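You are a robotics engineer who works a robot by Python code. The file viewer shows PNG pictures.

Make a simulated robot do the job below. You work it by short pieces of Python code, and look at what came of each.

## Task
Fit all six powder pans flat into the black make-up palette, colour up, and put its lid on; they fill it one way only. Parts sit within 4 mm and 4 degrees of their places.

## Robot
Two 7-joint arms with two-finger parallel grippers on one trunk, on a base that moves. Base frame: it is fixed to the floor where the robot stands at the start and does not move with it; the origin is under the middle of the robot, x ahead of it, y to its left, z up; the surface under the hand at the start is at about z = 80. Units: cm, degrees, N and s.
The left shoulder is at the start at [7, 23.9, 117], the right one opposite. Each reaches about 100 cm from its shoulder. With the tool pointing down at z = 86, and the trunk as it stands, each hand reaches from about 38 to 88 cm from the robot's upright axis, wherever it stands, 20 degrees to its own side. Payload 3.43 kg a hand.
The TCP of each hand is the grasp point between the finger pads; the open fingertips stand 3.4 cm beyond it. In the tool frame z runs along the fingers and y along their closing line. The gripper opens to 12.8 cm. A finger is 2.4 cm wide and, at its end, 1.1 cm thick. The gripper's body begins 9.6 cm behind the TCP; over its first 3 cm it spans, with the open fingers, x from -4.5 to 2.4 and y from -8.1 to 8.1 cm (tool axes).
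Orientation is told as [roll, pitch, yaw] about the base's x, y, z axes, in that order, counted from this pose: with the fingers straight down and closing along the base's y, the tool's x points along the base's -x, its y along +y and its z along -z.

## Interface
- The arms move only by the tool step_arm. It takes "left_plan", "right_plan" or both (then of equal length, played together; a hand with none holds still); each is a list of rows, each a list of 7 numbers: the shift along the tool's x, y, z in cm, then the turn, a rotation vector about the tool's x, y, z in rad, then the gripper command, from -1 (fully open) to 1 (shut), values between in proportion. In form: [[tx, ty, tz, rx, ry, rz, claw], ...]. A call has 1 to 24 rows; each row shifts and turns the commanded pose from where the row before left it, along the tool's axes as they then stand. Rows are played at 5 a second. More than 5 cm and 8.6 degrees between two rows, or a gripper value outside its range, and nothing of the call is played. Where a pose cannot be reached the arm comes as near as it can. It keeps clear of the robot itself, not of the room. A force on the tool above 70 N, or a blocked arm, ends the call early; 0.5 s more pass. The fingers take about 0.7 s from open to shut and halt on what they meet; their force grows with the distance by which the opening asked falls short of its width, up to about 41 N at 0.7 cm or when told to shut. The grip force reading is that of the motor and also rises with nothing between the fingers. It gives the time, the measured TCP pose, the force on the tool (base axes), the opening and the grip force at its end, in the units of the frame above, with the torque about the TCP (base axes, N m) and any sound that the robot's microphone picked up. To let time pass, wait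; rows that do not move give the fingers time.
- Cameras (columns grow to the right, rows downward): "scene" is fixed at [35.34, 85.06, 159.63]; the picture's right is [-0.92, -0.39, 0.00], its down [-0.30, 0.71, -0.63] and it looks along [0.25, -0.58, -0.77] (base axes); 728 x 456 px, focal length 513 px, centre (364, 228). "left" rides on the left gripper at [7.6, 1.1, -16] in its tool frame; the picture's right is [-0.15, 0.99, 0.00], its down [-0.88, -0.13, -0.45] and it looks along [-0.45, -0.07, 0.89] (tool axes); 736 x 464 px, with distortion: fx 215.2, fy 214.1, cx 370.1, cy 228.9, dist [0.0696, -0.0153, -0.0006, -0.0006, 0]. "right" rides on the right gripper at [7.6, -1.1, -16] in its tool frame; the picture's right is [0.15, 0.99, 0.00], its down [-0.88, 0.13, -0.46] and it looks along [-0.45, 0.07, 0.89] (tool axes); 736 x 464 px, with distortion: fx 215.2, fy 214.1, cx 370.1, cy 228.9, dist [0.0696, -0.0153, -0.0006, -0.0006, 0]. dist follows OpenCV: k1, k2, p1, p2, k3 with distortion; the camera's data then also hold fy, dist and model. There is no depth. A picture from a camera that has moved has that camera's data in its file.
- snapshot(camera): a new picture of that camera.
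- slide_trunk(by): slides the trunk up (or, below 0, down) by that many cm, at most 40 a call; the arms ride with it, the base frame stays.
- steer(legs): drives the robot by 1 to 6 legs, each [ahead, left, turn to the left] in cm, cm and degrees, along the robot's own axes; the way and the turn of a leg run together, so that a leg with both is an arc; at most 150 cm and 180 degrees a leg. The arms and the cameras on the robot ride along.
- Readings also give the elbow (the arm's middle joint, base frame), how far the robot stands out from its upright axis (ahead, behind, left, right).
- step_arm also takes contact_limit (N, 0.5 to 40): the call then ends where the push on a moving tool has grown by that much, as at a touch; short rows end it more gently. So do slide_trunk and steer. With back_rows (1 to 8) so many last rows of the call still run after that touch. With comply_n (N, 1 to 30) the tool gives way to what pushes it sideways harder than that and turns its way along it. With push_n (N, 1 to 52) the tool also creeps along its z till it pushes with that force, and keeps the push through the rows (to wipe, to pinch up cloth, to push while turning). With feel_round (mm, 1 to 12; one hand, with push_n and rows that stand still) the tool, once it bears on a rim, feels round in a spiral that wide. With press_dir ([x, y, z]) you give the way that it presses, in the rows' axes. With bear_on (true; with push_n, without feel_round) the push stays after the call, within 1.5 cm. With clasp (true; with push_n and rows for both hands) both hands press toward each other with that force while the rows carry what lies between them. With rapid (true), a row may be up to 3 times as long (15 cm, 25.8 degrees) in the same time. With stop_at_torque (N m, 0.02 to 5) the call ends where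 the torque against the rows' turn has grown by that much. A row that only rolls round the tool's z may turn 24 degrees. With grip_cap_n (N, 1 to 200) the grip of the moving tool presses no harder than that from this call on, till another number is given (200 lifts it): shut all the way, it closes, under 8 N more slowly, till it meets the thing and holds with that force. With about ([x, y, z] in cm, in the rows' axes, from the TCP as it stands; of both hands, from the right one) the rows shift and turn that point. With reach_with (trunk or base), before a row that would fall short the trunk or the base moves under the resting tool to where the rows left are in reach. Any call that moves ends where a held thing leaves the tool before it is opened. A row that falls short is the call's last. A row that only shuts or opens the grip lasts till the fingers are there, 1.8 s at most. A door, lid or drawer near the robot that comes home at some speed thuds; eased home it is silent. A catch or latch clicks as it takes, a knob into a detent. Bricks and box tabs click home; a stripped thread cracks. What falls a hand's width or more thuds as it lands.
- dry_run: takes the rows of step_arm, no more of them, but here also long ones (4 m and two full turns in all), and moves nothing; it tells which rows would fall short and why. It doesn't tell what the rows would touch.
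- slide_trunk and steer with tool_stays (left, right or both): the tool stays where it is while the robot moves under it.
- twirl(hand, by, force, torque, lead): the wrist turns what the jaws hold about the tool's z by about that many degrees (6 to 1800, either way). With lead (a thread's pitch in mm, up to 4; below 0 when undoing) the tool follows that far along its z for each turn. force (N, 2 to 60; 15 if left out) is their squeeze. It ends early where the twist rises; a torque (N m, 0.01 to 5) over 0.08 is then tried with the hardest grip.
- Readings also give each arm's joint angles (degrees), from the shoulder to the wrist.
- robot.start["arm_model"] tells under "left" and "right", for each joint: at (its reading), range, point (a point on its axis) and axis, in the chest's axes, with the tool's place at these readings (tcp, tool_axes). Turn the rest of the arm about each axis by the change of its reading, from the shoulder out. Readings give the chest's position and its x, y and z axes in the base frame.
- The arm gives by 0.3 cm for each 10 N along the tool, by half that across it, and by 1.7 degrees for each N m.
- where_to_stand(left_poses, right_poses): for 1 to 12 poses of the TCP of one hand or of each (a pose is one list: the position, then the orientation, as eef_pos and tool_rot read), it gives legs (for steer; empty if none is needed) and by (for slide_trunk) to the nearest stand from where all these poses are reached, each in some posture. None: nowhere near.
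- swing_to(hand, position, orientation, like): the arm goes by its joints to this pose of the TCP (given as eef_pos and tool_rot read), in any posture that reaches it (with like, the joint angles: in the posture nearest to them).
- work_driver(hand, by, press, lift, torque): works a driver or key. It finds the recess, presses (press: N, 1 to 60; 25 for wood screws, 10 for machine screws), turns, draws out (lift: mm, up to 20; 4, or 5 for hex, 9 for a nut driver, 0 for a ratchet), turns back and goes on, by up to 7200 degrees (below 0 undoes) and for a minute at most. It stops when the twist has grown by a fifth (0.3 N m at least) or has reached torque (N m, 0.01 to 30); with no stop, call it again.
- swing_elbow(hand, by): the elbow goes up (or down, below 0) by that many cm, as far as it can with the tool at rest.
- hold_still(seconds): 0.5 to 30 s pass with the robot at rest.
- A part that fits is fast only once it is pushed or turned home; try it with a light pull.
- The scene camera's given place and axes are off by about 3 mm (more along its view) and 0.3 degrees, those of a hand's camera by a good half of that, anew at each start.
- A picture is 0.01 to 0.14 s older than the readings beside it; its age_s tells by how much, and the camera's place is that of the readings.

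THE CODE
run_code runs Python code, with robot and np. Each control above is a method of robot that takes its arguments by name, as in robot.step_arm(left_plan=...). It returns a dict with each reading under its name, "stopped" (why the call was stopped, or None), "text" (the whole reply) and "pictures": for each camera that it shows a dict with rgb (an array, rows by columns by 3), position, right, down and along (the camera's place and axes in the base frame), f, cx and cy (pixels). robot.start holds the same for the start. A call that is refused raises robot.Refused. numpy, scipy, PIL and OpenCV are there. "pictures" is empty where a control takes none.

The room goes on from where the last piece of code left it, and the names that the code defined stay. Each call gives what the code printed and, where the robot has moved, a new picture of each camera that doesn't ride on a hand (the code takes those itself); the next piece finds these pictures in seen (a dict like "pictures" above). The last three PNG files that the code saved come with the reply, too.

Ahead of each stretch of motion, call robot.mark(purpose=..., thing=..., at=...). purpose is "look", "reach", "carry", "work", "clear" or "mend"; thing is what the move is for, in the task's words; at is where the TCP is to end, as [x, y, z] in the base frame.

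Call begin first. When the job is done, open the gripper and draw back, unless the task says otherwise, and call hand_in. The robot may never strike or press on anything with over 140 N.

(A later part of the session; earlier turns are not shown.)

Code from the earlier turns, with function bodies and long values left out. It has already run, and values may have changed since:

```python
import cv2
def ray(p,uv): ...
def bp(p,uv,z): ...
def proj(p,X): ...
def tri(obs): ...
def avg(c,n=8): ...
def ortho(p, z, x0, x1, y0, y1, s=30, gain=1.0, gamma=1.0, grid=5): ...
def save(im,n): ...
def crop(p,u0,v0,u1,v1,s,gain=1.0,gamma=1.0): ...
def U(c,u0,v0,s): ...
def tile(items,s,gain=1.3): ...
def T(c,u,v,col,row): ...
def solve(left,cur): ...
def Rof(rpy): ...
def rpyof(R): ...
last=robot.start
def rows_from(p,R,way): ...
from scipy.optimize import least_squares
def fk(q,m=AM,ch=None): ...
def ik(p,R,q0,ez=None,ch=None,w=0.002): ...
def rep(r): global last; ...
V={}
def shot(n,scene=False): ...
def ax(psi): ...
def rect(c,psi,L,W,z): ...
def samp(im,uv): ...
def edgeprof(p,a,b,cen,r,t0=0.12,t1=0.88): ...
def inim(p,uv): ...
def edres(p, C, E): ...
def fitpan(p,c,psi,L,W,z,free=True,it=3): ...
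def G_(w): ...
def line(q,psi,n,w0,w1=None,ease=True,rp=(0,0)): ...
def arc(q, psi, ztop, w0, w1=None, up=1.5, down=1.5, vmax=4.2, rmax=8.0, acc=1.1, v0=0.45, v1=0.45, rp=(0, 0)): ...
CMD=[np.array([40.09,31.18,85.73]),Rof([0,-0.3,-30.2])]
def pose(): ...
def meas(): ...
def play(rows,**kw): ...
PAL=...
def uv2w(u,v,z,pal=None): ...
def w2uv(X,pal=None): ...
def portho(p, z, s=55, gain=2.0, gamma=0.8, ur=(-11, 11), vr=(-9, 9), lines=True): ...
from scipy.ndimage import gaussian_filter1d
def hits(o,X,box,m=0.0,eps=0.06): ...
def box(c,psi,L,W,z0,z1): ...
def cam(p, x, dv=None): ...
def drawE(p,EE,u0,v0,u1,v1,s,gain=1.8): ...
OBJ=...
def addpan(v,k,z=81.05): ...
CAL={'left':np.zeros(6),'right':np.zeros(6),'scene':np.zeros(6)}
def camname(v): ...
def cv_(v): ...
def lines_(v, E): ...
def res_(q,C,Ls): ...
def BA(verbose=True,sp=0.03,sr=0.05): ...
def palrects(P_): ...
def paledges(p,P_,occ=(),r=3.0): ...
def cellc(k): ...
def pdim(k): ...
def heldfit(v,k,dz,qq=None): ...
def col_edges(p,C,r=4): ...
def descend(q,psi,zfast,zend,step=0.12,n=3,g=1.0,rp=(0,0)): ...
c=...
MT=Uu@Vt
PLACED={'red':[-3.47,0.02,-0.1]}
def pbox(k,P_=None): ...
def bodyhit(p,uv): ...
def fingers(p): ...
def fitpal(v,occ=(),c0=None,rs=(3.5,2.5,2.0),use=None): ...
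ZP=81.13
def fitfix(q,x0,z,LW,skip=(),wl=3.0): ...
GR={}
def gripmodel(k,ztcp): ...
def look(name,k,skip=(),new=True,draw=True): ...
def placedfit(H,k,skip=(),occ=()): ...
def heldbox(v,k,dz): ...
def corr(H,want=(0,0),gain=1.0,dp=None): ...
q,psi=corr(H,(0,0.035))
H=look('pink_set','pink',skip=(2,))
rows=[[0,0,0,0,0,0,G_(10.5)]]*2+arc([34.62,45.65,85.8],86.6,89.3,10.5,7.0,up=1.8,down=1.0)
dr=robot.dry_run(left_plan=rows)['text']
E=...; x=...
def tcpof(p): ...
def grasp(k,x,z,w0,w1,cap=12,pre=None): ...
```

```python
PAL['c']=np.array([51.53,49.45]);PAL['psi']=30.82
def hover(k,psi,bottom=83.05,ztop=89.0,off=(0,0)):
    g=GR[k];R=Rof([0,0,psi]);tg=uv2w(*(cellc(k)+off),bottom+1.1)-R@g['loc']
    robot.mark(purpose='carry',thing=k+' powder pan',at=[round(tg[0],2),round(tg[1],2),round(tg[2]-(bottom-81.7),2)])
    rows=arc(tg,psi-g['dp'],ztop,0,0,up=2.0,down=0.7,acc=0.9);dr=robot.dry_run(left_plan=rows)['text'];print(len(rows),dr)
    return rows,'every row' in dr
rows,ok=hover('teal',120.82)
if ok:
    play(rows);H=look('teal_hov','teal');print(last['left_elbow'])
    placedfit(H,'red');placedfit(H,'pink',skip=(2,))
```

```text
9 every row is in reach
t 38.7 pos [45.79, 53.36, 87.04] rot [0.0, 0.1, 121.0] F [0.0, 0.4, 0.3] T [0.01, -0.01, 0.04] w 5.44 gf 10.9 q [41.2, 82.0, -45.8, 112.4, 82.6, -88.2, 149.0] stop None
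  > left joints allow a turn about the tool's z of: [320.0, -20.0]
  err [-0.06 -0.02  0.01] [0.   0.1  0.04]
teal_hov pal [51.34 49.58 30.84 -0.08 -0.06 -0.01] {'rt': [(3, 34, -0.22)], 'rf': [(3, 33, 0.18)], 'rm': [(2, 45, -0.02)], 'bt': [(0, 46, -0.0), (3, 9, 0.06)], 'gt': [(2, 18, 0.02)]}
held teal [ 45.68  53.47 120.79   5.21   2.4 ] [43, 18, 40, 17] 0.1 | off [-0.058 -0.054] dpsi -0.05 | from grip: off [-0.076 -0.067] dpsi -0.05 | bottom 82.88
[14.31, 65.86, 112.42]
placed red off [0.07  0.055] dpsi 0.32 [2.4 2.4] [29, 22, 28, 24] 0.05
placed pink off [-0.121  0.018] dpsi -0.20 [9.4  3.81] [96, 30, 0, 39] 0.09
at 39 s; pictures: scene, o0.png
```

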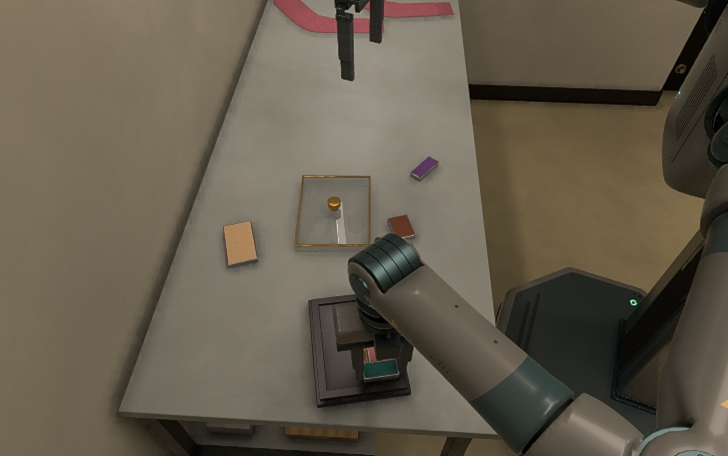

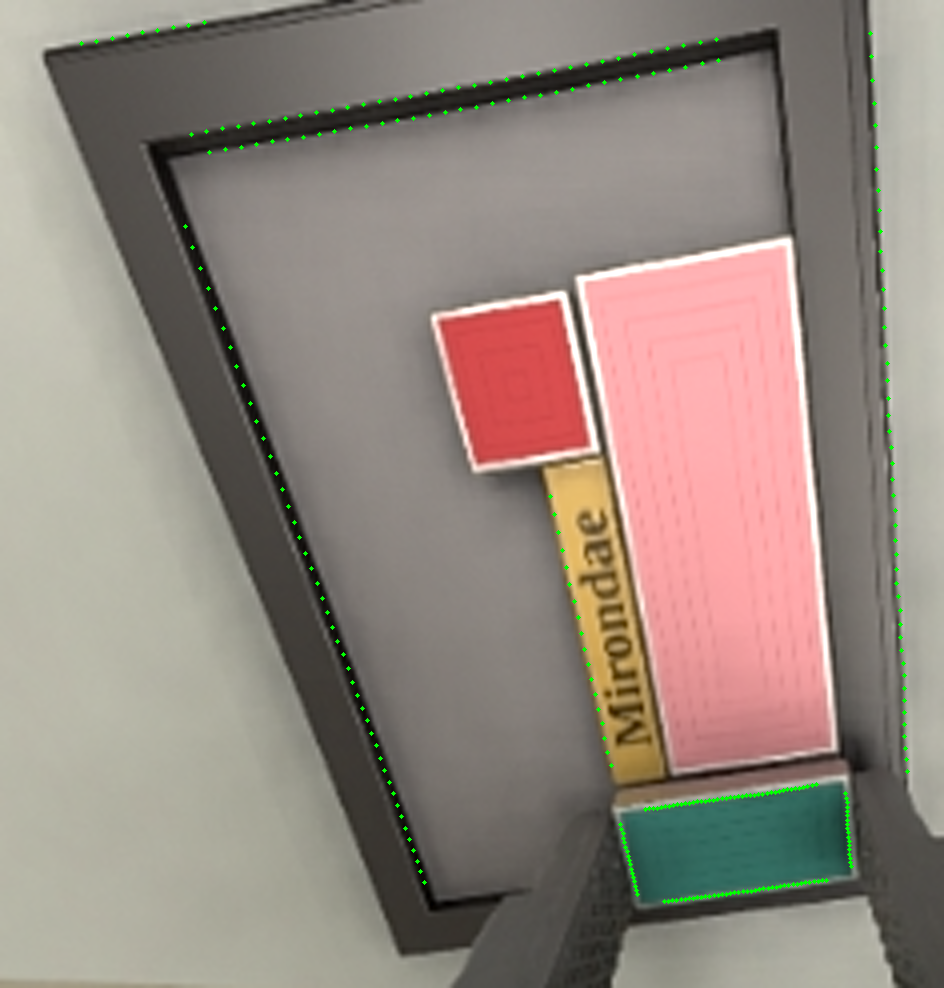

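```python
def overlay(H,z,rects,s=70,ur=(-10,10),vr=(-8,8),gain=1.6):
    P_=H['P'];p=H['q'];us=np.arange(ur[0],ur[1],1/s);vs=np.arange(vr[0],vr[1],1/s);Uu,Vv=np.meshgrid(us,vs);a,b=ax(P_['psi'])
    X=np.r_[P_['c'],z]+Uu[...,None]*a+Vv[...,None]*b
    uv=proj(p,X.reshape(-1,3)).reshape(Uu.shape+(2,)).astype(np.float32)
    im=cv2.remap(p['rgb'].astype(np.float32),uv[...,0],uv[...,1],cv2.INTER_CUBIC);im=(255*np.clip(im*gain/255,0,1)**0.8).astype(np.uint8).copy()
    for C,col in rects:
        for i in range(4):
            n=int(np.linalg.norm(C[(i+1)%4]-C[i])/0.25)+2;X=C[i]+(C[(i+1)%4]-C[i])*np.linspace(0,1,n)[:,None];o=p['position'];X=o+(X-o)*((z-o[2])/(X[:,2]-o[2]))[:,None]
            for u,v in w2uv(X,P_): cv2.circle(im,(int(round((u-ur[0])*s)),int(round((v-vr[0])*s))),1,col,-1)
    return im
RS=palrects(H['P']);x=H['x'];hb=H['zb']
save(overlay(H,82.25,[(RS['rt'],(0,255,255)),(RS['rf'],(255,0,255)),(RS['ut'],(0,255,255)),(RS['gt'],(0,0,255)),(rect(x[:2],x[2],5.48,2.68,hb+1.0),(255,0,0)),(rect(x[:2],x[2],5.48,2.68,hb),(255,255,0))]),'o0.png')
```

```text
at 39 s; pictures: o0.png
```

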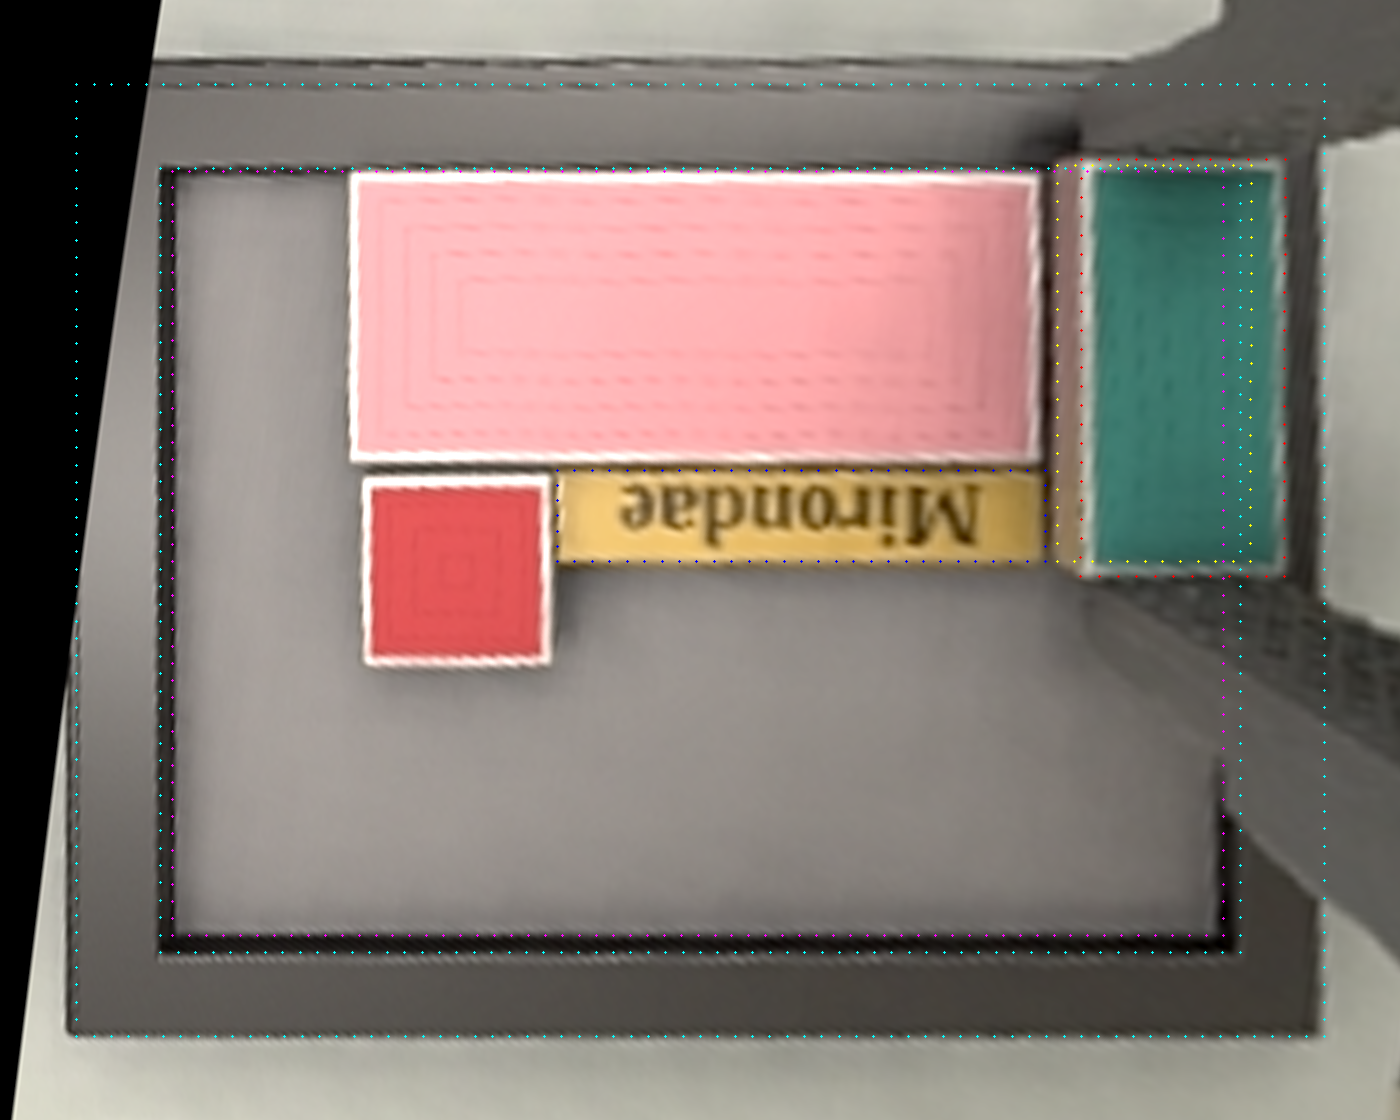

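```python
q,psi=corr(H,(-0.07,0.03))
play(descend(q,psi,CMD[0][2]-0.25,85.35,step=0.15,n=1),contact_limit=2.5)
H=look('teal_set','teal');print(CMD[0]);placedfit(H,'pink',skip=(2,))
```

```text
t 40.0 pos [45.95, 53.53, 86.61] rot [-0.1, 0.2, 120.9] F [0.7, 0.4, -0.3] T [0.01, -0.02, 0.01] w 5.44 gf 10.9 q [40.8, 81.9, -46.0, 112.1, 82.2, -87.5, 148.7] stop stopped in row 4 (left hand): the force on the tool changed by as much as was asked; the commanded pose now lies on the row's line, as far along as the tool got
  > left joints allow a turn about the tool's z of: [320.0, -20.0]
  > stopped in row 4 (left hand): the force on the tool changed by as much as was asked; the commanded pose now lies on the row's line, as far along as the tool got
  err [0.02 0.12 0.  ] [-0.1   0.2  -0.11]
teal_set pal [51.48 49.49 30.82 -0.28 -0.07 -0.02] {'rt': [(3, 36, -0.22)], 'rf': [(3, 34, 0.18)], 'rm': [(2, 47, -0.02)], 'bt': [(0, 47, -0.01), (3, 4, 0.12)], 'gt': [(2, 18, 0.02)]}
held teal [ 45.95  53.46 120.96   5.2    2.42] [43, 18, 40, 18] 0.1 | off [-0.06   0.093] dpsi 0.14 | from grip: off [-0.078  0.077] dpsi -0.02 | bottom 82.37
[45.93231849 53.41224832 86.61      ]
placed pink off [-0.121  0.014] dpsi -0.22 [9.41 3.81] [99, 31, 0, 40] 0.07
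at 40 s; pictures: scene, o0.png
```

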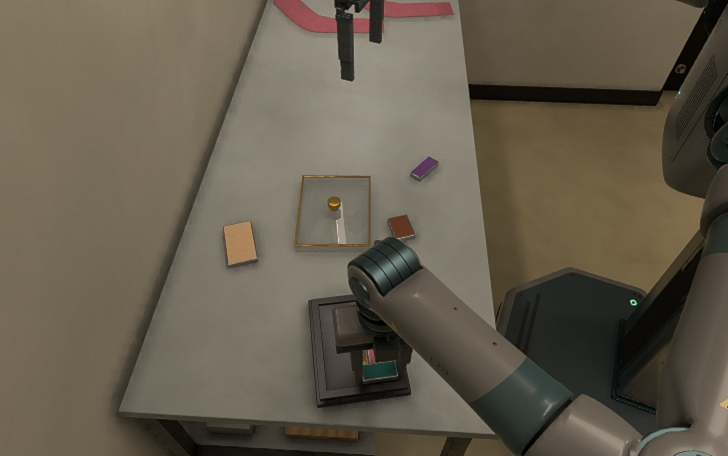

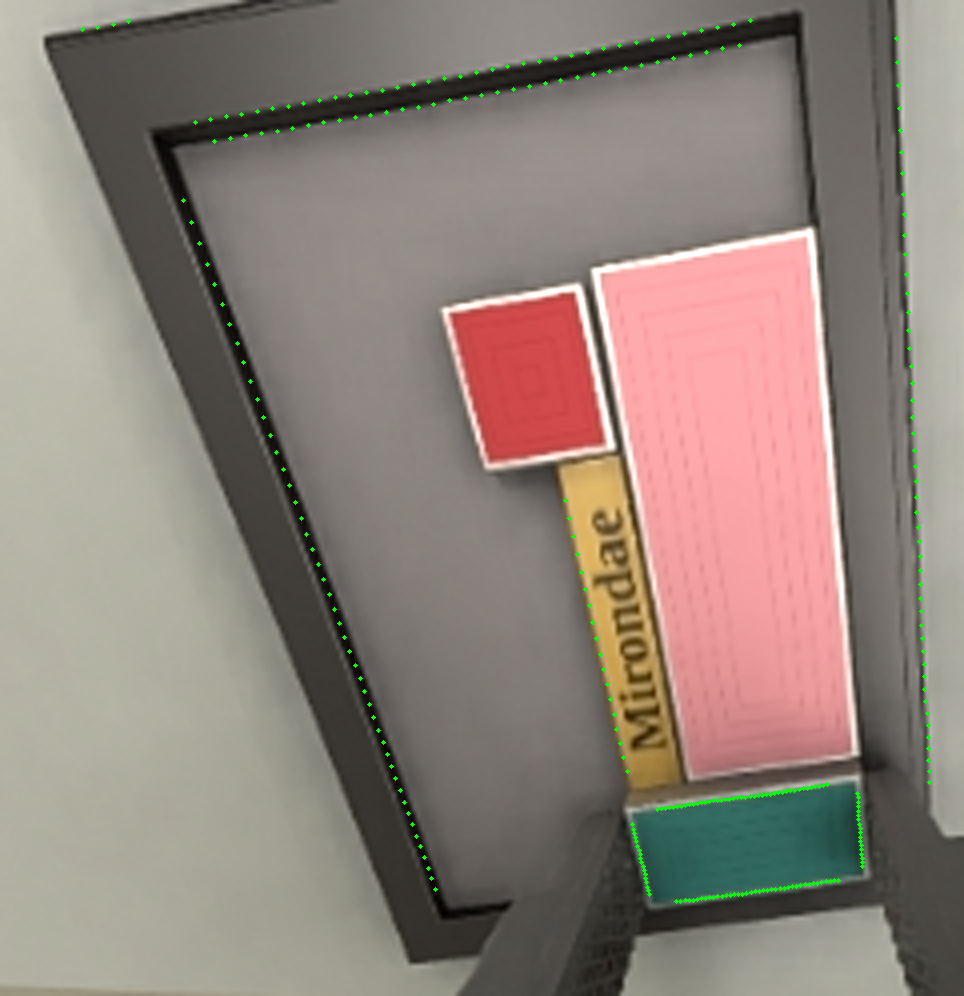

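```python
RS=palrects(H['P']);x=H['x'];hb=H['zb']
save(overlay(H,82.25,[(RS['rt'],(0,255,255)),(RS['rf'],(255,0,255)),(RS['ut'],(0,255,255)),(RS['gt'],(0,0,255)),(rect(x[:2],x[2],5.48,2.68,hb+1.0),(255,0,0)),(rect(x[:2],x[2],5.48,2.68,hb),(255,255,0))],s=90,ur=(2,10.5),vr=(-7,7.5),gain=2),'o0.png')
save(crop(V['teal_set'],325,175,415,250,14,gain=2),'o1.png')
s=avg('scene');save(crop(s,345,335,420,410,14,gain=2),'o2.png')
```

```text
at 40 s; pictures: o0.png, o1.png, o2.png
```

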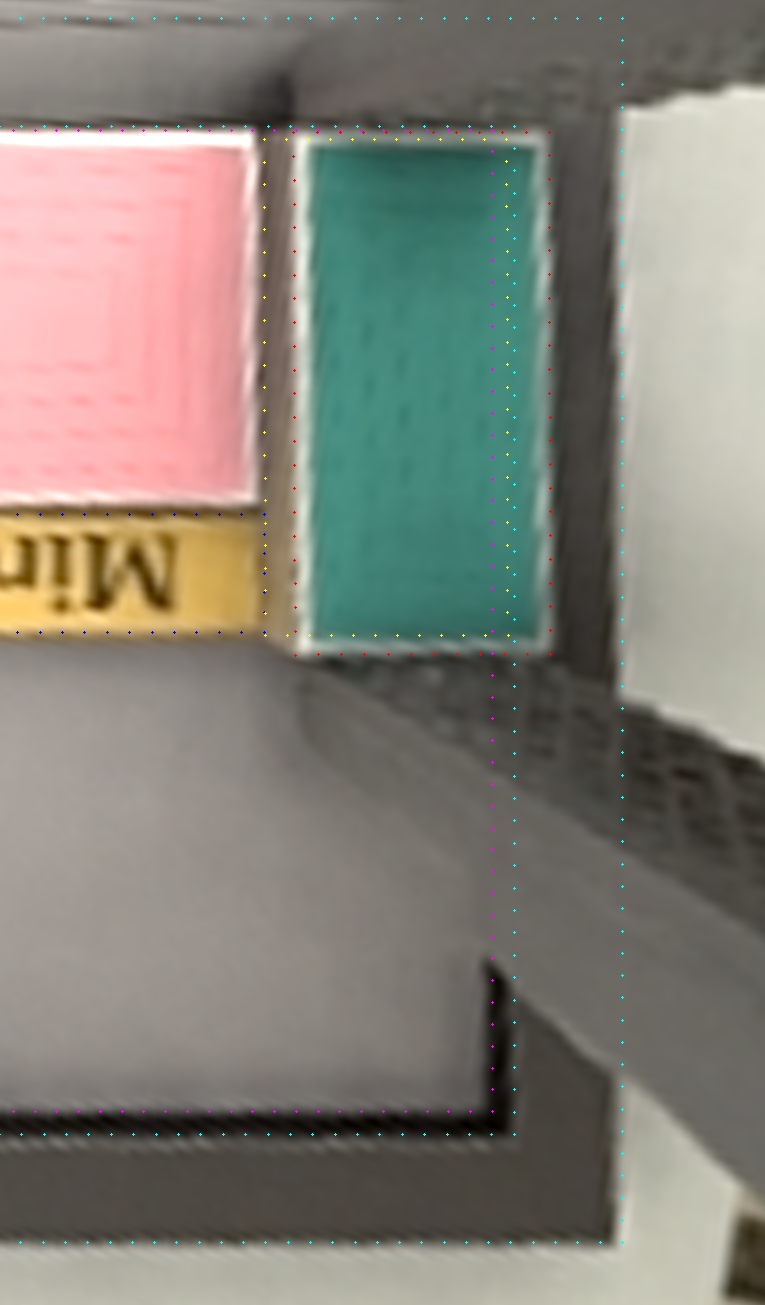

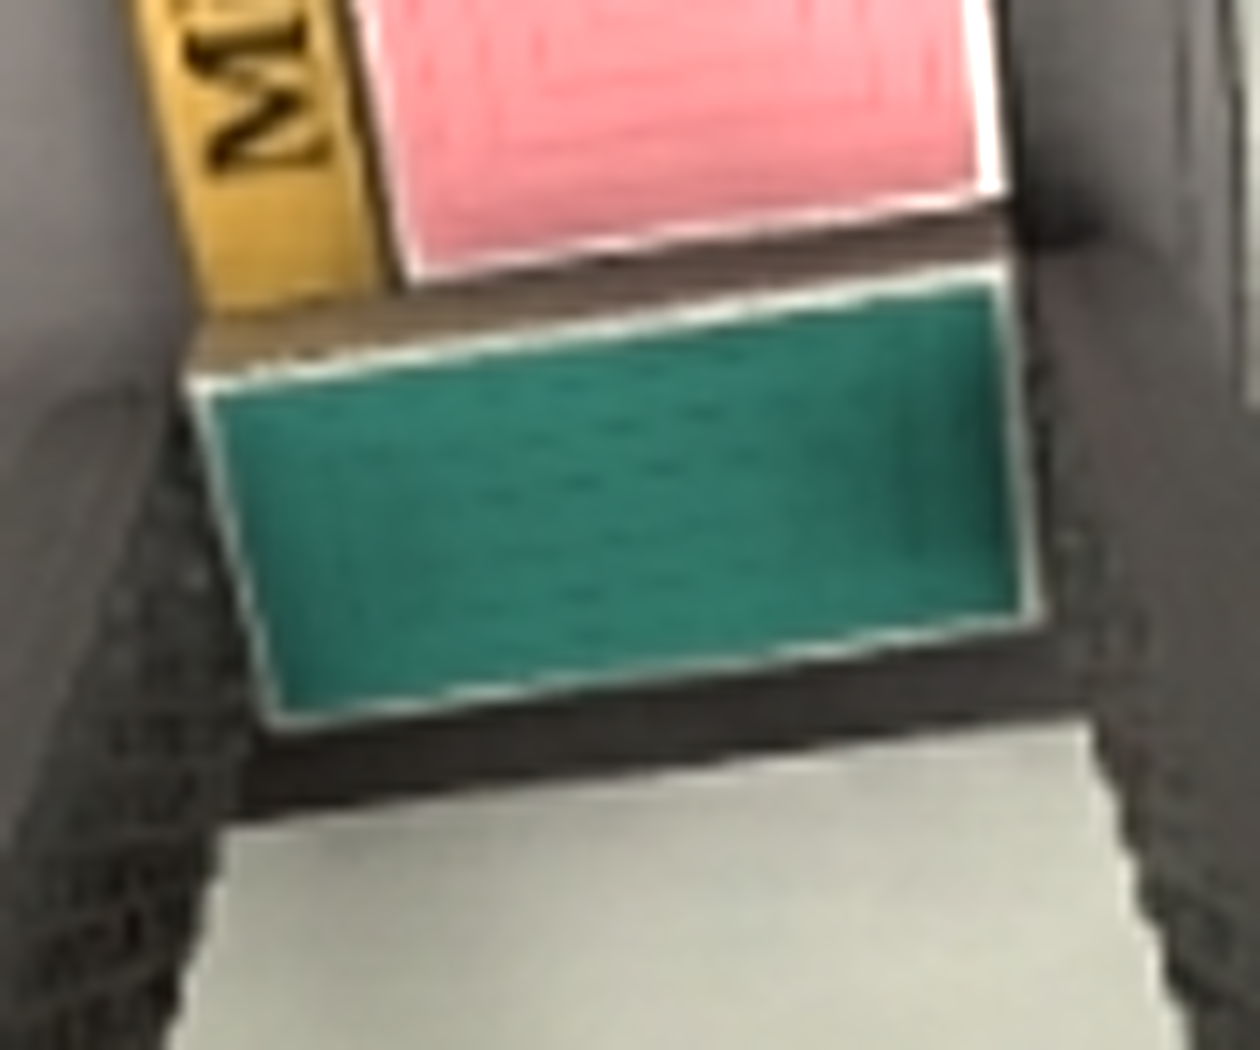

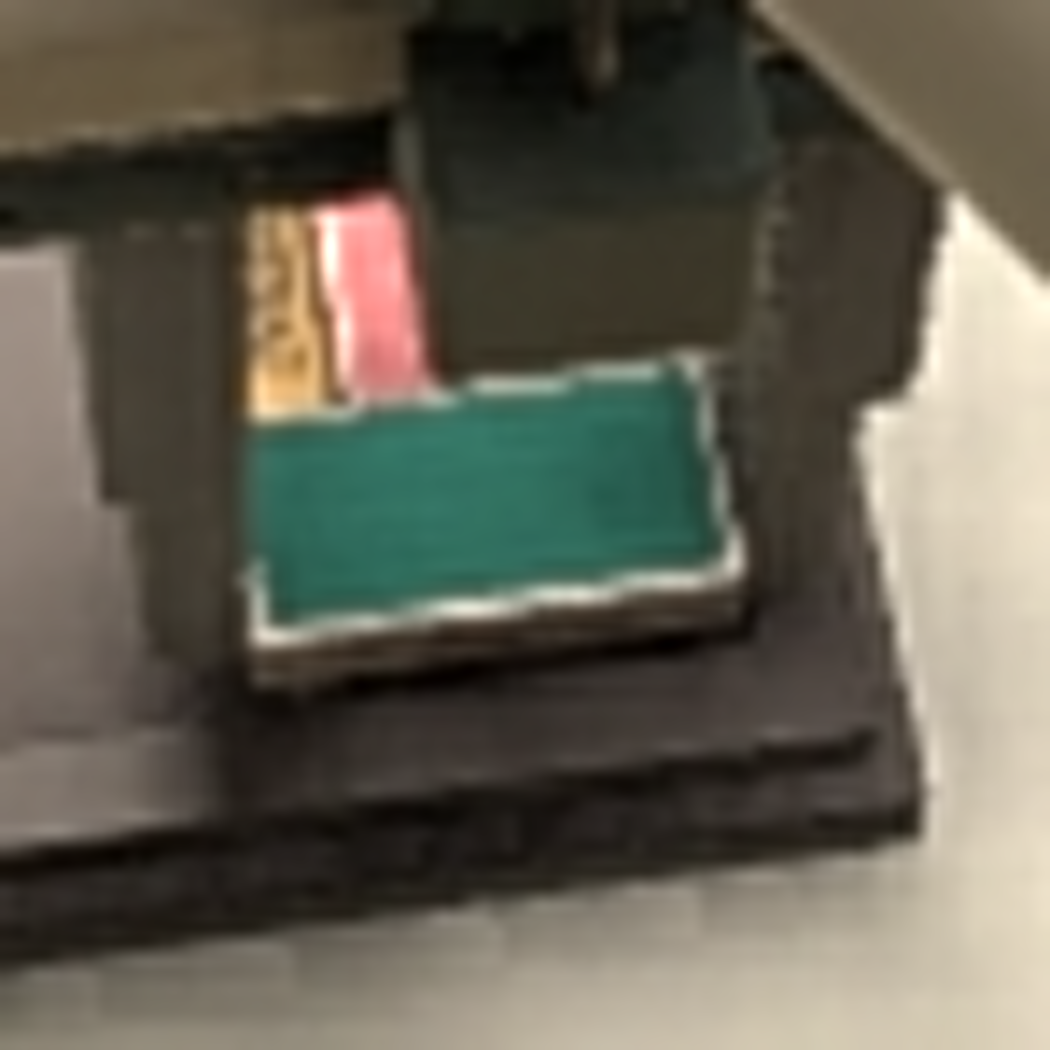

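```python
def paledges(p,P_,occ=(),r=3.0):
    RS=palrects(P_);o=p['position'];out={}
    barb=box(uv2w(P_.get('ub',1.4),P_.get('vb',-0.7),0,P_),P_['psi'],P_['Lbar'],P_['Wbar'],P_['zf'],P_['zbar'])
    def off(Ca,Cb,i):
        m=(Ca[i]+Ca[(i+1)%4])/2;cen=Ca.mean(0)
        t=proj(p,m+(Ca[(i+1)%4]-Ca[i])*.01)[0]-proj(p,m)[0];N=np.array([-t[1],t[0]]);N/=np.linalg.norm(N)
        if (proj(p,m+(m-cen)*.01)[0]-proj(p,m)[0])@N<0:N=-N
        return (proj(p,(Cb[i]+Cb[(i+1)%4])/2)[0]-proj(p,m)[0])@N
    def outer(i):
        sc={}
        for k in ('ut','bt','bb'):
            C=RS[k];m=(C[i]+C[(i+1)%4])/2;n=(m-C.mean(0));n/=np.linalg.norm(n);sc[k]=((m-o)@n)/(o[2]-m[2])
        return max(sc,key=sc.get)
    for name,C in RS.items():
        E=[]
        for i in range(4):
            ok=False;sg=1;ch=np.array([1,1,1])/3;extra=[];wl=-off(RS['rt'],RS['rf'],i)
            if name=='rt':
                extra=[barb]
                if wl<-0.3: ok=True;sg=-1
                elif wl>3: ok=True;sg=1
            if name=='rf': ok=wl>3;sg=-1;extra=[barb]
            if name=='rm': ok=0.7<wl<=3;extra=[barb]
            if name in('ut','bt','bb'): ok=outer(i)==name
            if name=='gt': ok=off(C,RS['gb'],i)<0.5 or off(C,RS['gb'],i)>2.5;sg=-1;ch=np.array([.5,.5,0])
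            if name=='gb': ok=off(C,RS['gt'],i)<-2.5;ch=np.array([0,0.3,.7])
            pts=[]
            if ok:
                a,b=C[i],C[(i+1)%4];Ln=np.linalg.norm(b-a);t0=min(0.25,0.45/Ln) if name[0]!='g' else min(0.18,0.4/Ln)
                uv,N,s,pr=edgeprof(p,a,b,C.mean(0),r+(1 if name!='rm' else 3),t0,1-t0);X=a+(b-a)*np.linspace(t0,1-t0,len(uv))[:,None]
                bad=bodyhit(p,uv)|np.array([not inim(p,q) for q in uv])
                for B in list(occ)+extra: bad|=hits(o,X,B,m=0.28 if B is not barb else 0.2,eps=-0.3)
                for B in fingers(p): bad|=hits(o,X,B,m=0.22,eps=-0.3)
                f=pr@ch;g=sg*gaussian_filter1d(f,2.0,axis=1,order=1,mode='nearest')*5;k=0
                while k<len(uv)-2:
                    if bad[k:k+3].any(): k+=1;continue
                    sl=slice(k,k+3);k+=3
                    if name=='rm':
                        ff=f[sl].mean(0);j=14+np.argmin(ff[14:-14]);a_,b_=ff[j-13],ff[j+13]
                        if min(a_,b_)-ff[j]<8: continue
                        ta,tb=(a_+ff[j])/2,(b_+ff[j])/2;ja=j;jb=j
                        while ff[ja]<ta: ja-=1
                        while ff[jb]<tb: jb+=1
                        sj=(s[ja]+0.2*(ff[ja]-ta)/(ff[ja]-ff[ja+1])+s[jb]-0.2*(ff[jb]-tb)/(ff[jb]-ff[jb-1]))/2
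                    else:
                        gg=g[sl].mean(0);j=5+np.argmax(gg[5:-5])
                        if gg[j]<6 or j in(5,len(gg)-6): continue
                        w=np.clip(gg[max(0,j-6):j+7]-0.5*gg[j],0,None);sj=(w@s[max(0,j-6):j+7])/w.sum()
                    pts.append(uv[sl].mean(0)+N[sl].mean(0)*sj)
            E.append(np.array(pts).reshape(-1,2))
        out[name]=E
    return out
H=look('teal_set','teal',new=False);placedfit(H,'pink',skip=(2,));placedfit(H,'red')
H0=look('teal_hov','teal',new=False,draw=False)
Hp=look('pink_set','pink',skip=(2,),new=False,draw=False)
```

```text
teal_set pal [51.5  49.47 30.82 -0.19 -0.05  0.06] {'rt': [(3, 50, -0.15)], 'rf': [(3, 48, 0.19)], 'rm': [(1, 2, -0.02), (2, 64, -0.07)], 'bt': [(0, 64, -0.08), (1, 20, 0.14), (2, 79, -0.02), (3, 6, 0.18)], 'gt': [(2, 24, -0.0)]}
held teal [ 45.95  53.46 120.94   5.2    2.42] [43, 18, 40, 18] 0.1 | off [-0.03   0.081] dpsi 0.12 | from grip: off [-0.048  0.066] dpsi -0.02 | bottom 82.45
placed pink off [-0.085 -0.004] dpsi -0.22 [9.45 3.81] [99, 31, 0, 40] 0.06
placed red off [0.087 0.053] dpsi 0.18 [2.41 2.41] [29, 22, 29, 24] 0.05
teal_hov pal [51.36 49.56 30.85  0.02 -0.01  0.06] {'rt': [(3, 48, -0.14)], 'rf': [(3, 47, 0.19)], 'rm': [(1, 2, 0.08), (2, 63, -0.08)], 'bt': [(0, 62, -0.09), (1, 20, 0.13), (2, 77, -0.01), (3, 13, 0.1)], 'gt': [(2, 24, -0.01)]}
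held teal [ 45.68  53.48 120.78   5.21   2.4 ] [43, 18, 40, 17] 0.1 | off [-0.025 -0.067] dpsi -0.06 | from grip: off [-0.042 -0.079] dpsi -0.05 | bottom 82.98
pink_set pal [51.45 49.56 30.82 -0.05  0.11 -0.  ] {'rt': [(0, 14, 0.1)], 'rf': [(2, 41, 0.03)], 'rm': [(1, 5, -0.2), (3, 10, -0.13)], 'bt': [(1, 16, 0.05), (3, 13, 0.05)], 'bb': [(0, 62, -0.05)], 'gt': [(1, 1, -0.06), (2, 20, 0.01)]}
held pink [48.47 47.76 30.75  9.41  3.83] [80, 29, 0, 29] 0.09 | off [-0.016  0.024] dpsi -0.08 | from grip: off [-0.012  0.009] dpsi -0.16 | bottom 81.81
at 40 s; pictures: o0.png
```

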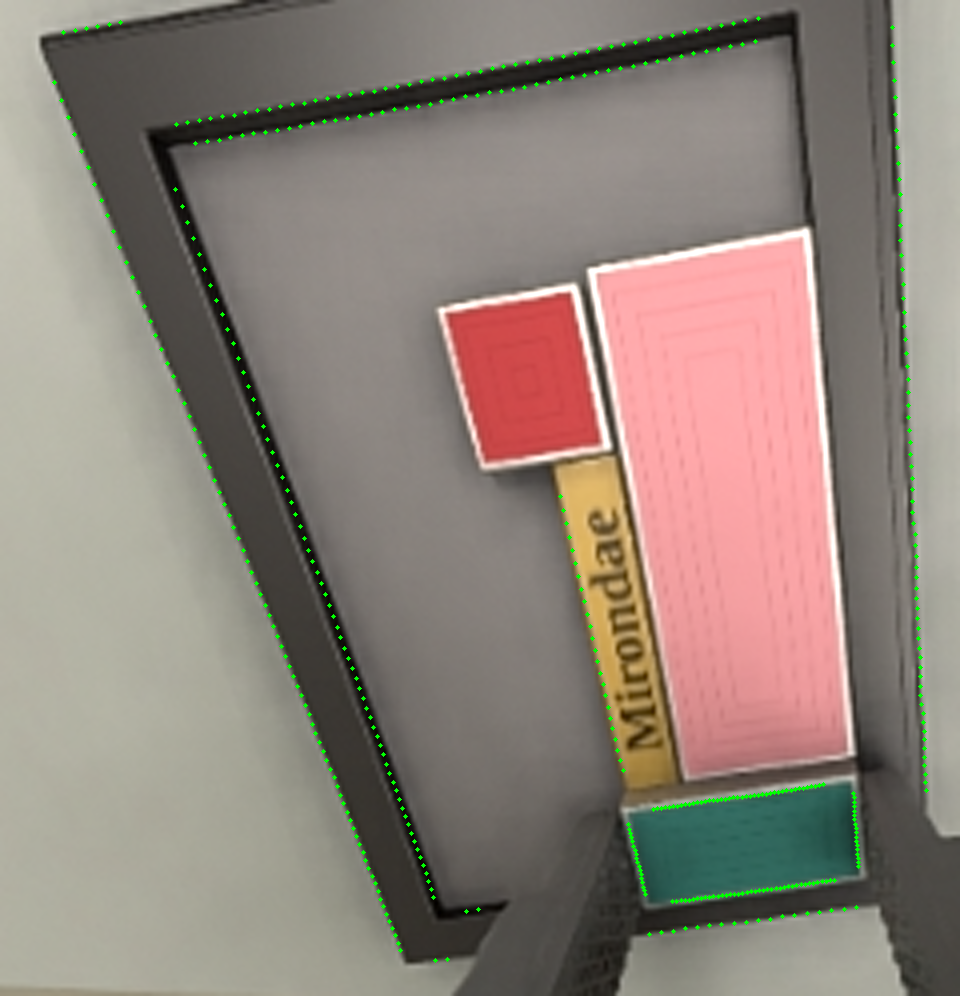

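```python
def scenecam(name,occ=()):
    V[name]=s_=avg('scene');s_['tcp_']=None
    q=cam(s_,CAL['scene']);x=np.r_[PAL['c'],PAL['psi']]
    for r in (2.5,2):
        P_=dict(PAL,c=x[:2],psi=x[2]);E=paledges(q,P_,occ,r);Ls={k:lines_(name,e) for k,e in E.items()}
        def f(x):
            RS=palrects(dict(PAL,c=x[:2],psi=x[2]));return np.concatenate([a/0.3 for k in Ls for a in res_(q,RS[k],Ls[k])])
        x=least_squares(f,x,loss='soft_l1',x_scale=0.1).x
    P_=dict(PAL,c=x[:2],psi=x[2]);RS=palrects(P_)
    print(name,x.round(2),{k:[(i,len(a),round(float(a.mean()),2)) for i,a in zip([i for i,L in enumerate(Ls[k]) if L is not None],res_(q,RS[k],Ls[k]))] for k in Ls if any(L is not None for L in Ls[k])})
    return dict(P=P_,q=q,E=E)
t_=np.array(last['left_eef_pos']);R_=Rof(last['left_tool_rot'])
occ=[(t_+R_@[0,0,-15],R_,(11,9,6)),(t_+R_@[0,0,-3],R_,(1.5,4.6,6.8))]
S1=scenecam('s_teal',occ)
for z in [83.4,83.55,83.7]:
    x,E,e=fitfix(S1['q'],[*uv2w(6.3,-2.75,0,S1['P'])[:2],120.8],z,np.array([5.2,2.42]),skip=(3,));print(z,(w2uv(x[:2],S1['P'])-cellc('teal')).round(3),x[2:].round(2),[len(i) for i in E],round(e,2))
    x,E2,e=fitfix(H['q'],H['x'][:3],z,np.array([5.2,2.42]));print('   hand',(w2uv(x[:2],H['P'])-cellc('teal')).round(3),x[2:].round(2))
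save(drawE(V['s_teal'],list(S1['E'].values())+[E],300,285,420,415,9),'o0.png')
RS=palrects(S1['P']);c=uv2w(6.3-0.08,-2.8+.08,0,S1['P'])
save(overlay(S1,82.25,[(RS['rt'],(0,255,255)),(RS['ut'],(0,255,255)),(RS['bb'],(255,0,255)),(rect(c,120.8,5.48,2.68,83.55),(255,0,0)),(rect(c,120.8,5.48,2.68,82.55),(255,255,0))],s=80,ur=(1,11.5),vr=(-8,8),gain=2.2),'o1.png')
```

```text
Traceback (most recent call last):
  File "code40", line 15, in <module>
    S1=scenecam('s_teal',occ)
  File "code40", line 9, in scenecam
    x=least_squares(f,x,loss='soft_l1',x_scale=0.1).x
      ~~~~~~~~~~~~~^^^^^^^^^^^^^^^^^^^^^^^^^^^^^^^^
  File "code40", line 8, in f
    RS=palrects(dict(PAL,c=x[:2],psi=x[2]));return np.concatenate([a/0.3 for k in Ls for a in res_(q,RS[k],Ls[k])])
                                                   ~~~~~~~~~~~~~~^^^^^^^^^^^^^^^^^^^^^^^^^^^^^^^^^^^^^^^^^^^^^^^^^^
ValueError: need at least one array to concatenate
at 40 s; pictures: none, as the robot has not moved
```

```python
def scenecam(name,mask=None):
    V[name]=s_=avg('scene')
    q=cam(s_,CAL['scene']);x=np.r_[PAL['c'],PAL['psi']]
    for r in (2.5,2):
        P_=dict(PAL,c=x[:2],psi=x[2]);E=paledges(q,P_,(),r)
        if mask: E={k:[e[[mask(*a) for a in e]] if len(e) else e for e in v] for k,v in E.items()}
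        Ls={k:lines_(name,e) for k,e in E.items()}
        def f(x):
            RS=palrects(dict(PAL,c=x[:2],psi=x[2]));return np.concatenate([a/0.3 for k in Ls for a in res_(q,RS[k],Ls[k])])
        x=least_squares(f,x,loss='soft_l1',x_scale=0.1).x
    P_=dict(PAL,c=x[:2],psi=x[2]);RS=palrects(P_)
    print(name,x.round(2),{k:[(i,len(a),round(float(a.mean()),2)) for i,a in zip([i for i,L in enumerate(Ls[k]) if L is not None],res_(q,RS[k],Ls[k]))] for k in Ls if any(L is not None for L in Ls[k])})
    return dict(P=P_,q=q,E=E)
S1=scenecam('s_teal',lambda u,v: u<329 or v>391 or (u<356 and v>385))
for z in [83.4,83.55,83.7]:
    x,E,e=fitfix(S1['q'],[*uv2w(6.3,-2.75,0,S1['P'])[:2],120.8],z,np.array([5.2,2.42]),skip=(3,));print(z,(w2uv(x[:2],S1['P'])-cellc('teal')).round(3),x[2:].round(2),[len(i) for i in E],round(e,2))
    x,E2,e=fitfix(H['q'],H['x'][:3],z,np.array([5.2,2.42]));print('   hand',(w2uv(x[:2],H['P'])-cellc('teal')).round(3),x[2:].round(2))
save(drawE(V['s_teal'],list(S1['E'].values())+[E],300,285,420,415,9),'o0.png')
RS=palrects(S1['P']);c=uv2w(6.3-0.08,-2.8+.08,0,S1['P'])
save(overlay(S1,82.25,[(RS['rt'],(0,255,255)),(RS['ut'],(0,255,255)),(RS['bb'],(255,0,255)),(rect(c,120.8,5.48,2.68,83.55),(255,0,0)),(rect(c,120.8,5.48,2.68,82.55),(255,255,0))],s=80,ur=(1,11.5),vr=(-8,8),gain=2.2),'o1.png')
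```

```text
s_teal [51.68 49.53 30.63] {'rm': [(3, 3, -0.02)], 'ut': [(3, 6, -0.05)], 'bt': [(2, 33, 0.0)], 'bb': [(1, 29, -0.02)]}
83.4 [-0.202 -0.033] [121.86   5.2    2.21] [25, 10, 25, 0] 0.15
   hand [0.031 0.091] [120.94   5.25   2.44]
83.55 [-0.137 -0.013] [121.86   5.2    2.2 ] [25, 10, 25, 0] 0.15
   hand [-0.03   0.081] [120.94   5.2    2.42]
83.7 [-0.073  0.006] [121.86   5.2    2.2 ] [25, 10, 25, 0] 0.15
   hand [-0.09   0.071] [120.94   5.16   2.4 ]
at 40 s; pictures: o0.png, o1.png
```

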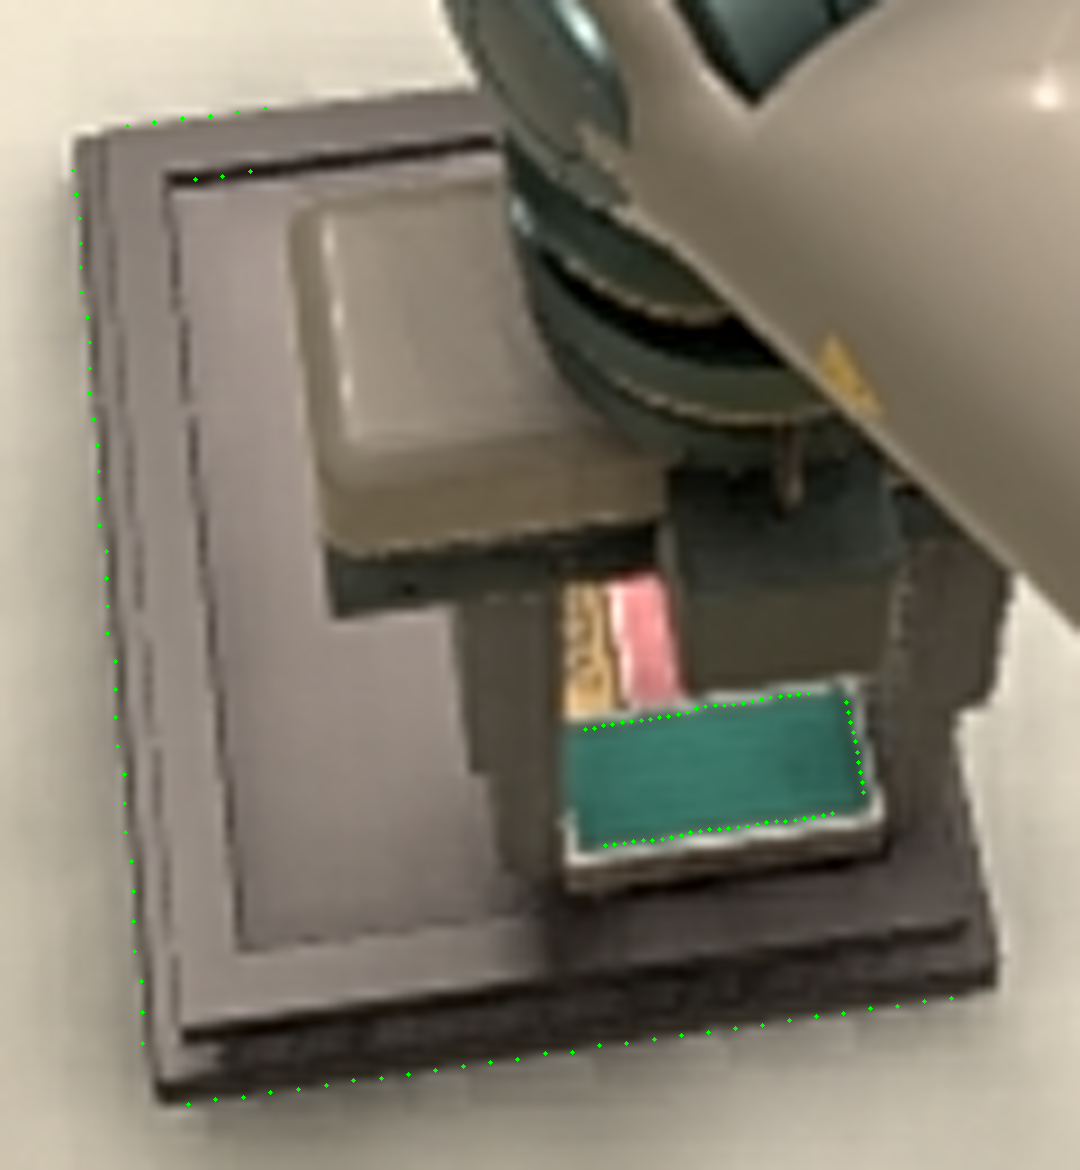

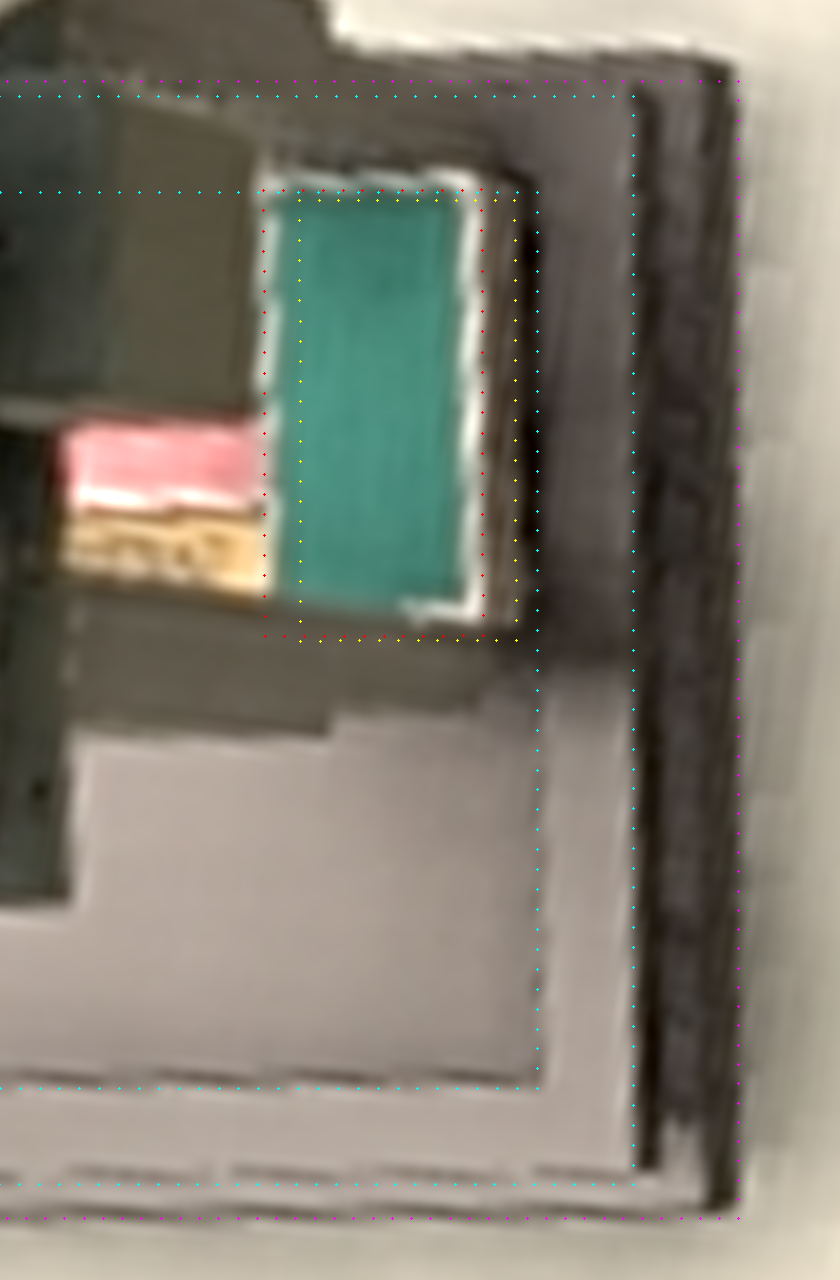

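```python
a,b=ax(30.8);q=CMD[0]+a*0.08-b*0.04;psi=rpyof(CMD[1])[2]-0.1
play(descend(q,psi,CMD[0][2]-0.02,85.35,step=0.14,n=1),contact_limit=2.5)
H=look('teal_set2','teal');print(CMD[0]);placedfit(H,'pink',skip=(2,))
```

```text
t 42.4 pos [45.93, 53.47, 85.81] rot [0.0, 0.2, 120.9] F [-0.1, -0.6, 0.7] T [0.01, 0.06, -0.03] w 5.44 gf 10.8 q [40.1, 81.7, -46.3, 111.9, 81.7, -86.7, 148.7] stop stopped in row 9 (left hand): the force on the tool changed by as much as was asked; the commanded pose now lies on the row's line, as far along as the tool got
  > left joints allow a turn about the tool's z of: [320.0, -20.0]
  > stopped in row 9 (left hand): the force on the tool changed by as much as was asked; the commanded pose now lies on the row's line, as far along as the tool got
  err [0.07 0.01 0.  ] [ 0.    0.2  -0.01]
teal_set2 pal [51.5  49.45 30.84 -0.11 -0.01  0.23] {'rt': [(2, 68, -0.06), (3, 43, -0.13)], 'rf': [(2, 66, -0.01), (3, 48, 0.23)], 'rm': [(1, 2, 0.06)], 'bt': [(0, 64, -0.07), (1, 21, 0.11), (2, 83, -0.02)], 'gt': [(2, 25, 0.01)]}
held teal [ 45.88  53.43 121.     5.2    2.43] [43, 18, 40, 18] 0.11 | off [-0.002  0.011] dpsi 0.16 | from grip: off [-0.012 -0.002] dpsi 0.08 | bottom 81.72
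[45.85699666 53.46048339 85.81      ]
placed pink off [-0.088  0.003] dpsi -0.07 [9.45 3.82] [103, 32, 0, 42] 0.06
at 42 s; pictures: scene, o0.png
```

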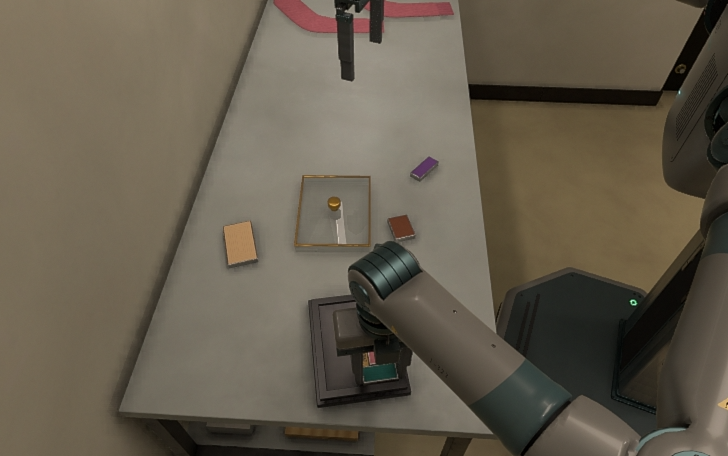

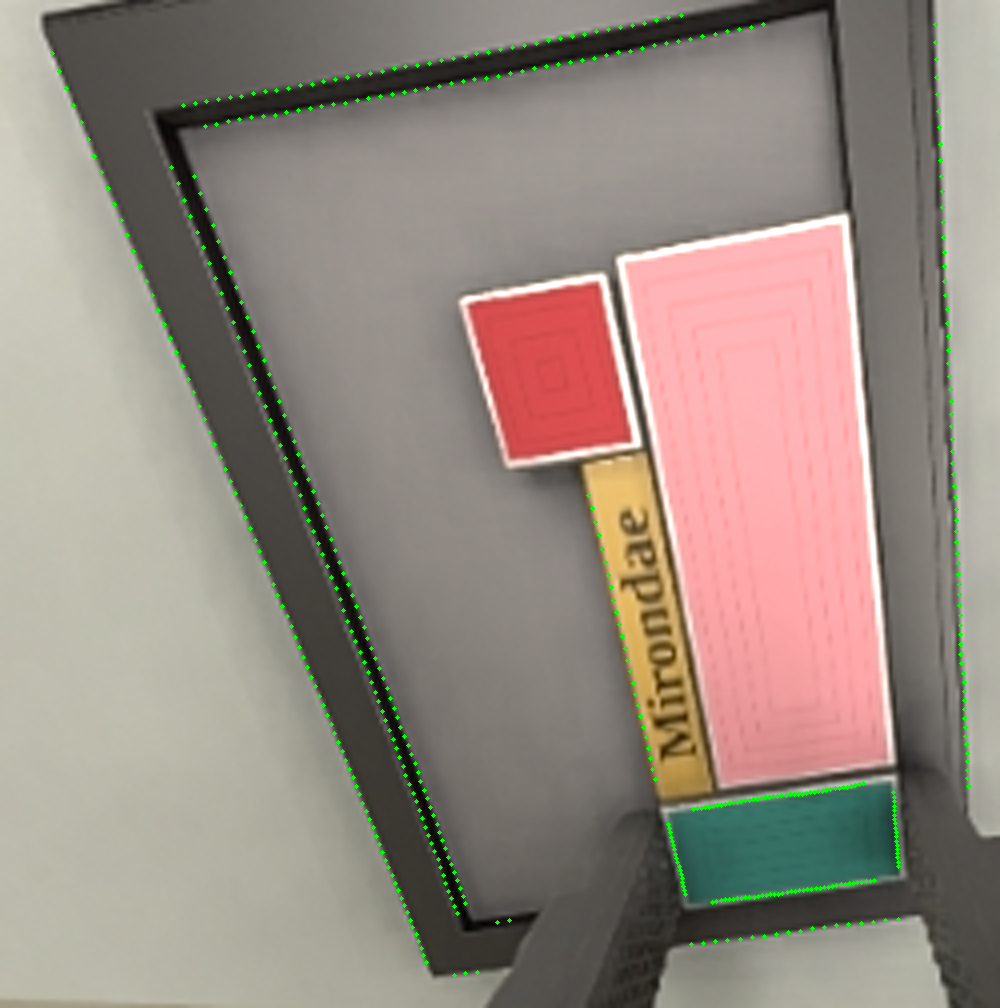

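```python
PLACED['teal']=[*H['uv'],H['dp']];PLACED['pink']=placedfit(H,'pink',skip=(2,))
rows=arc([80.77,38.5,85.8],38.2,90.0,6.2,11.3,up=1.8,down=1.0);dr=robot.dry_run(left_plan=rows+[[0,0,2,0,0,0,-0.7]])['text'];print(len(rows),dr)
if 'every row' in dr:
    robot.mark(purpose='clear',thing='teal powder pan',at=[45.9,53.5,85.8])
    play([[0,0,0,0,0,0,G_(6.2)]])
    robot.mark(purpose='reach',thing='tan powder pan',at=[80.8,38.5,83.95])
    play(rows)
    p=shot('tan_pre');qq=cv_('tan_pre')
    x,E,e=fitpan(qq,OBJ['tan'][:2],38.2,*pdim('tan'),ZP);print(x.round(2),[len(i) for i in E],e,last['left_elbow'],last['chest position'])
    save(drawE(p,[E],0,0,736,464,2,gain=1.3),'left.png')
```

```text
placed pink off [-0.088  0.003] dpsi -0.07 [9.45 3.82] [103, 32, 0, 42] 0.06
15 every row is in reach
t 43.0 pos [45.94, 53.49, 85.8] rot [0.1, 0.2, 120.9] F [-0.1, 0.3, -0.4] T [-0.02, 0.04, 0.03] w 6.18 gf 0.0 q [40.1, 81.7, -46.3, 111.7, 81.8, -86.7, 148.5] stop None
  > left joints allow a turn about the tool's z of: [320.0, -20.0]
  err [ 0.08  0.03 -0.01] [ 0.1   0.2  -0.01]
t 46.9 pos [80.98, 38.64, 85.84] rot [-0.1, 0.2, 38.2] F [-0.1, -0.3, -0.4] T [0.01, -0.02, 0.02] w 11.25 gf 0.0 q [76.8, 24.2, -59.5, 33.7, 62.7, -92.9, 43.6] stop None
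  > left joints allow a turn about the tool's z of: [210.0, -130.0]
  err [0.21 0.14 0.04] [-0.1  0.2  0. ]
[80.78 38.51 38.33  9.41  5.22] [75, 38, 67, 37] 0.0774854316623969 [46.85, 39.11, 109.13] [0.67, 0.19, 117.09]
at 47 s; pictures: scene, left.png
```

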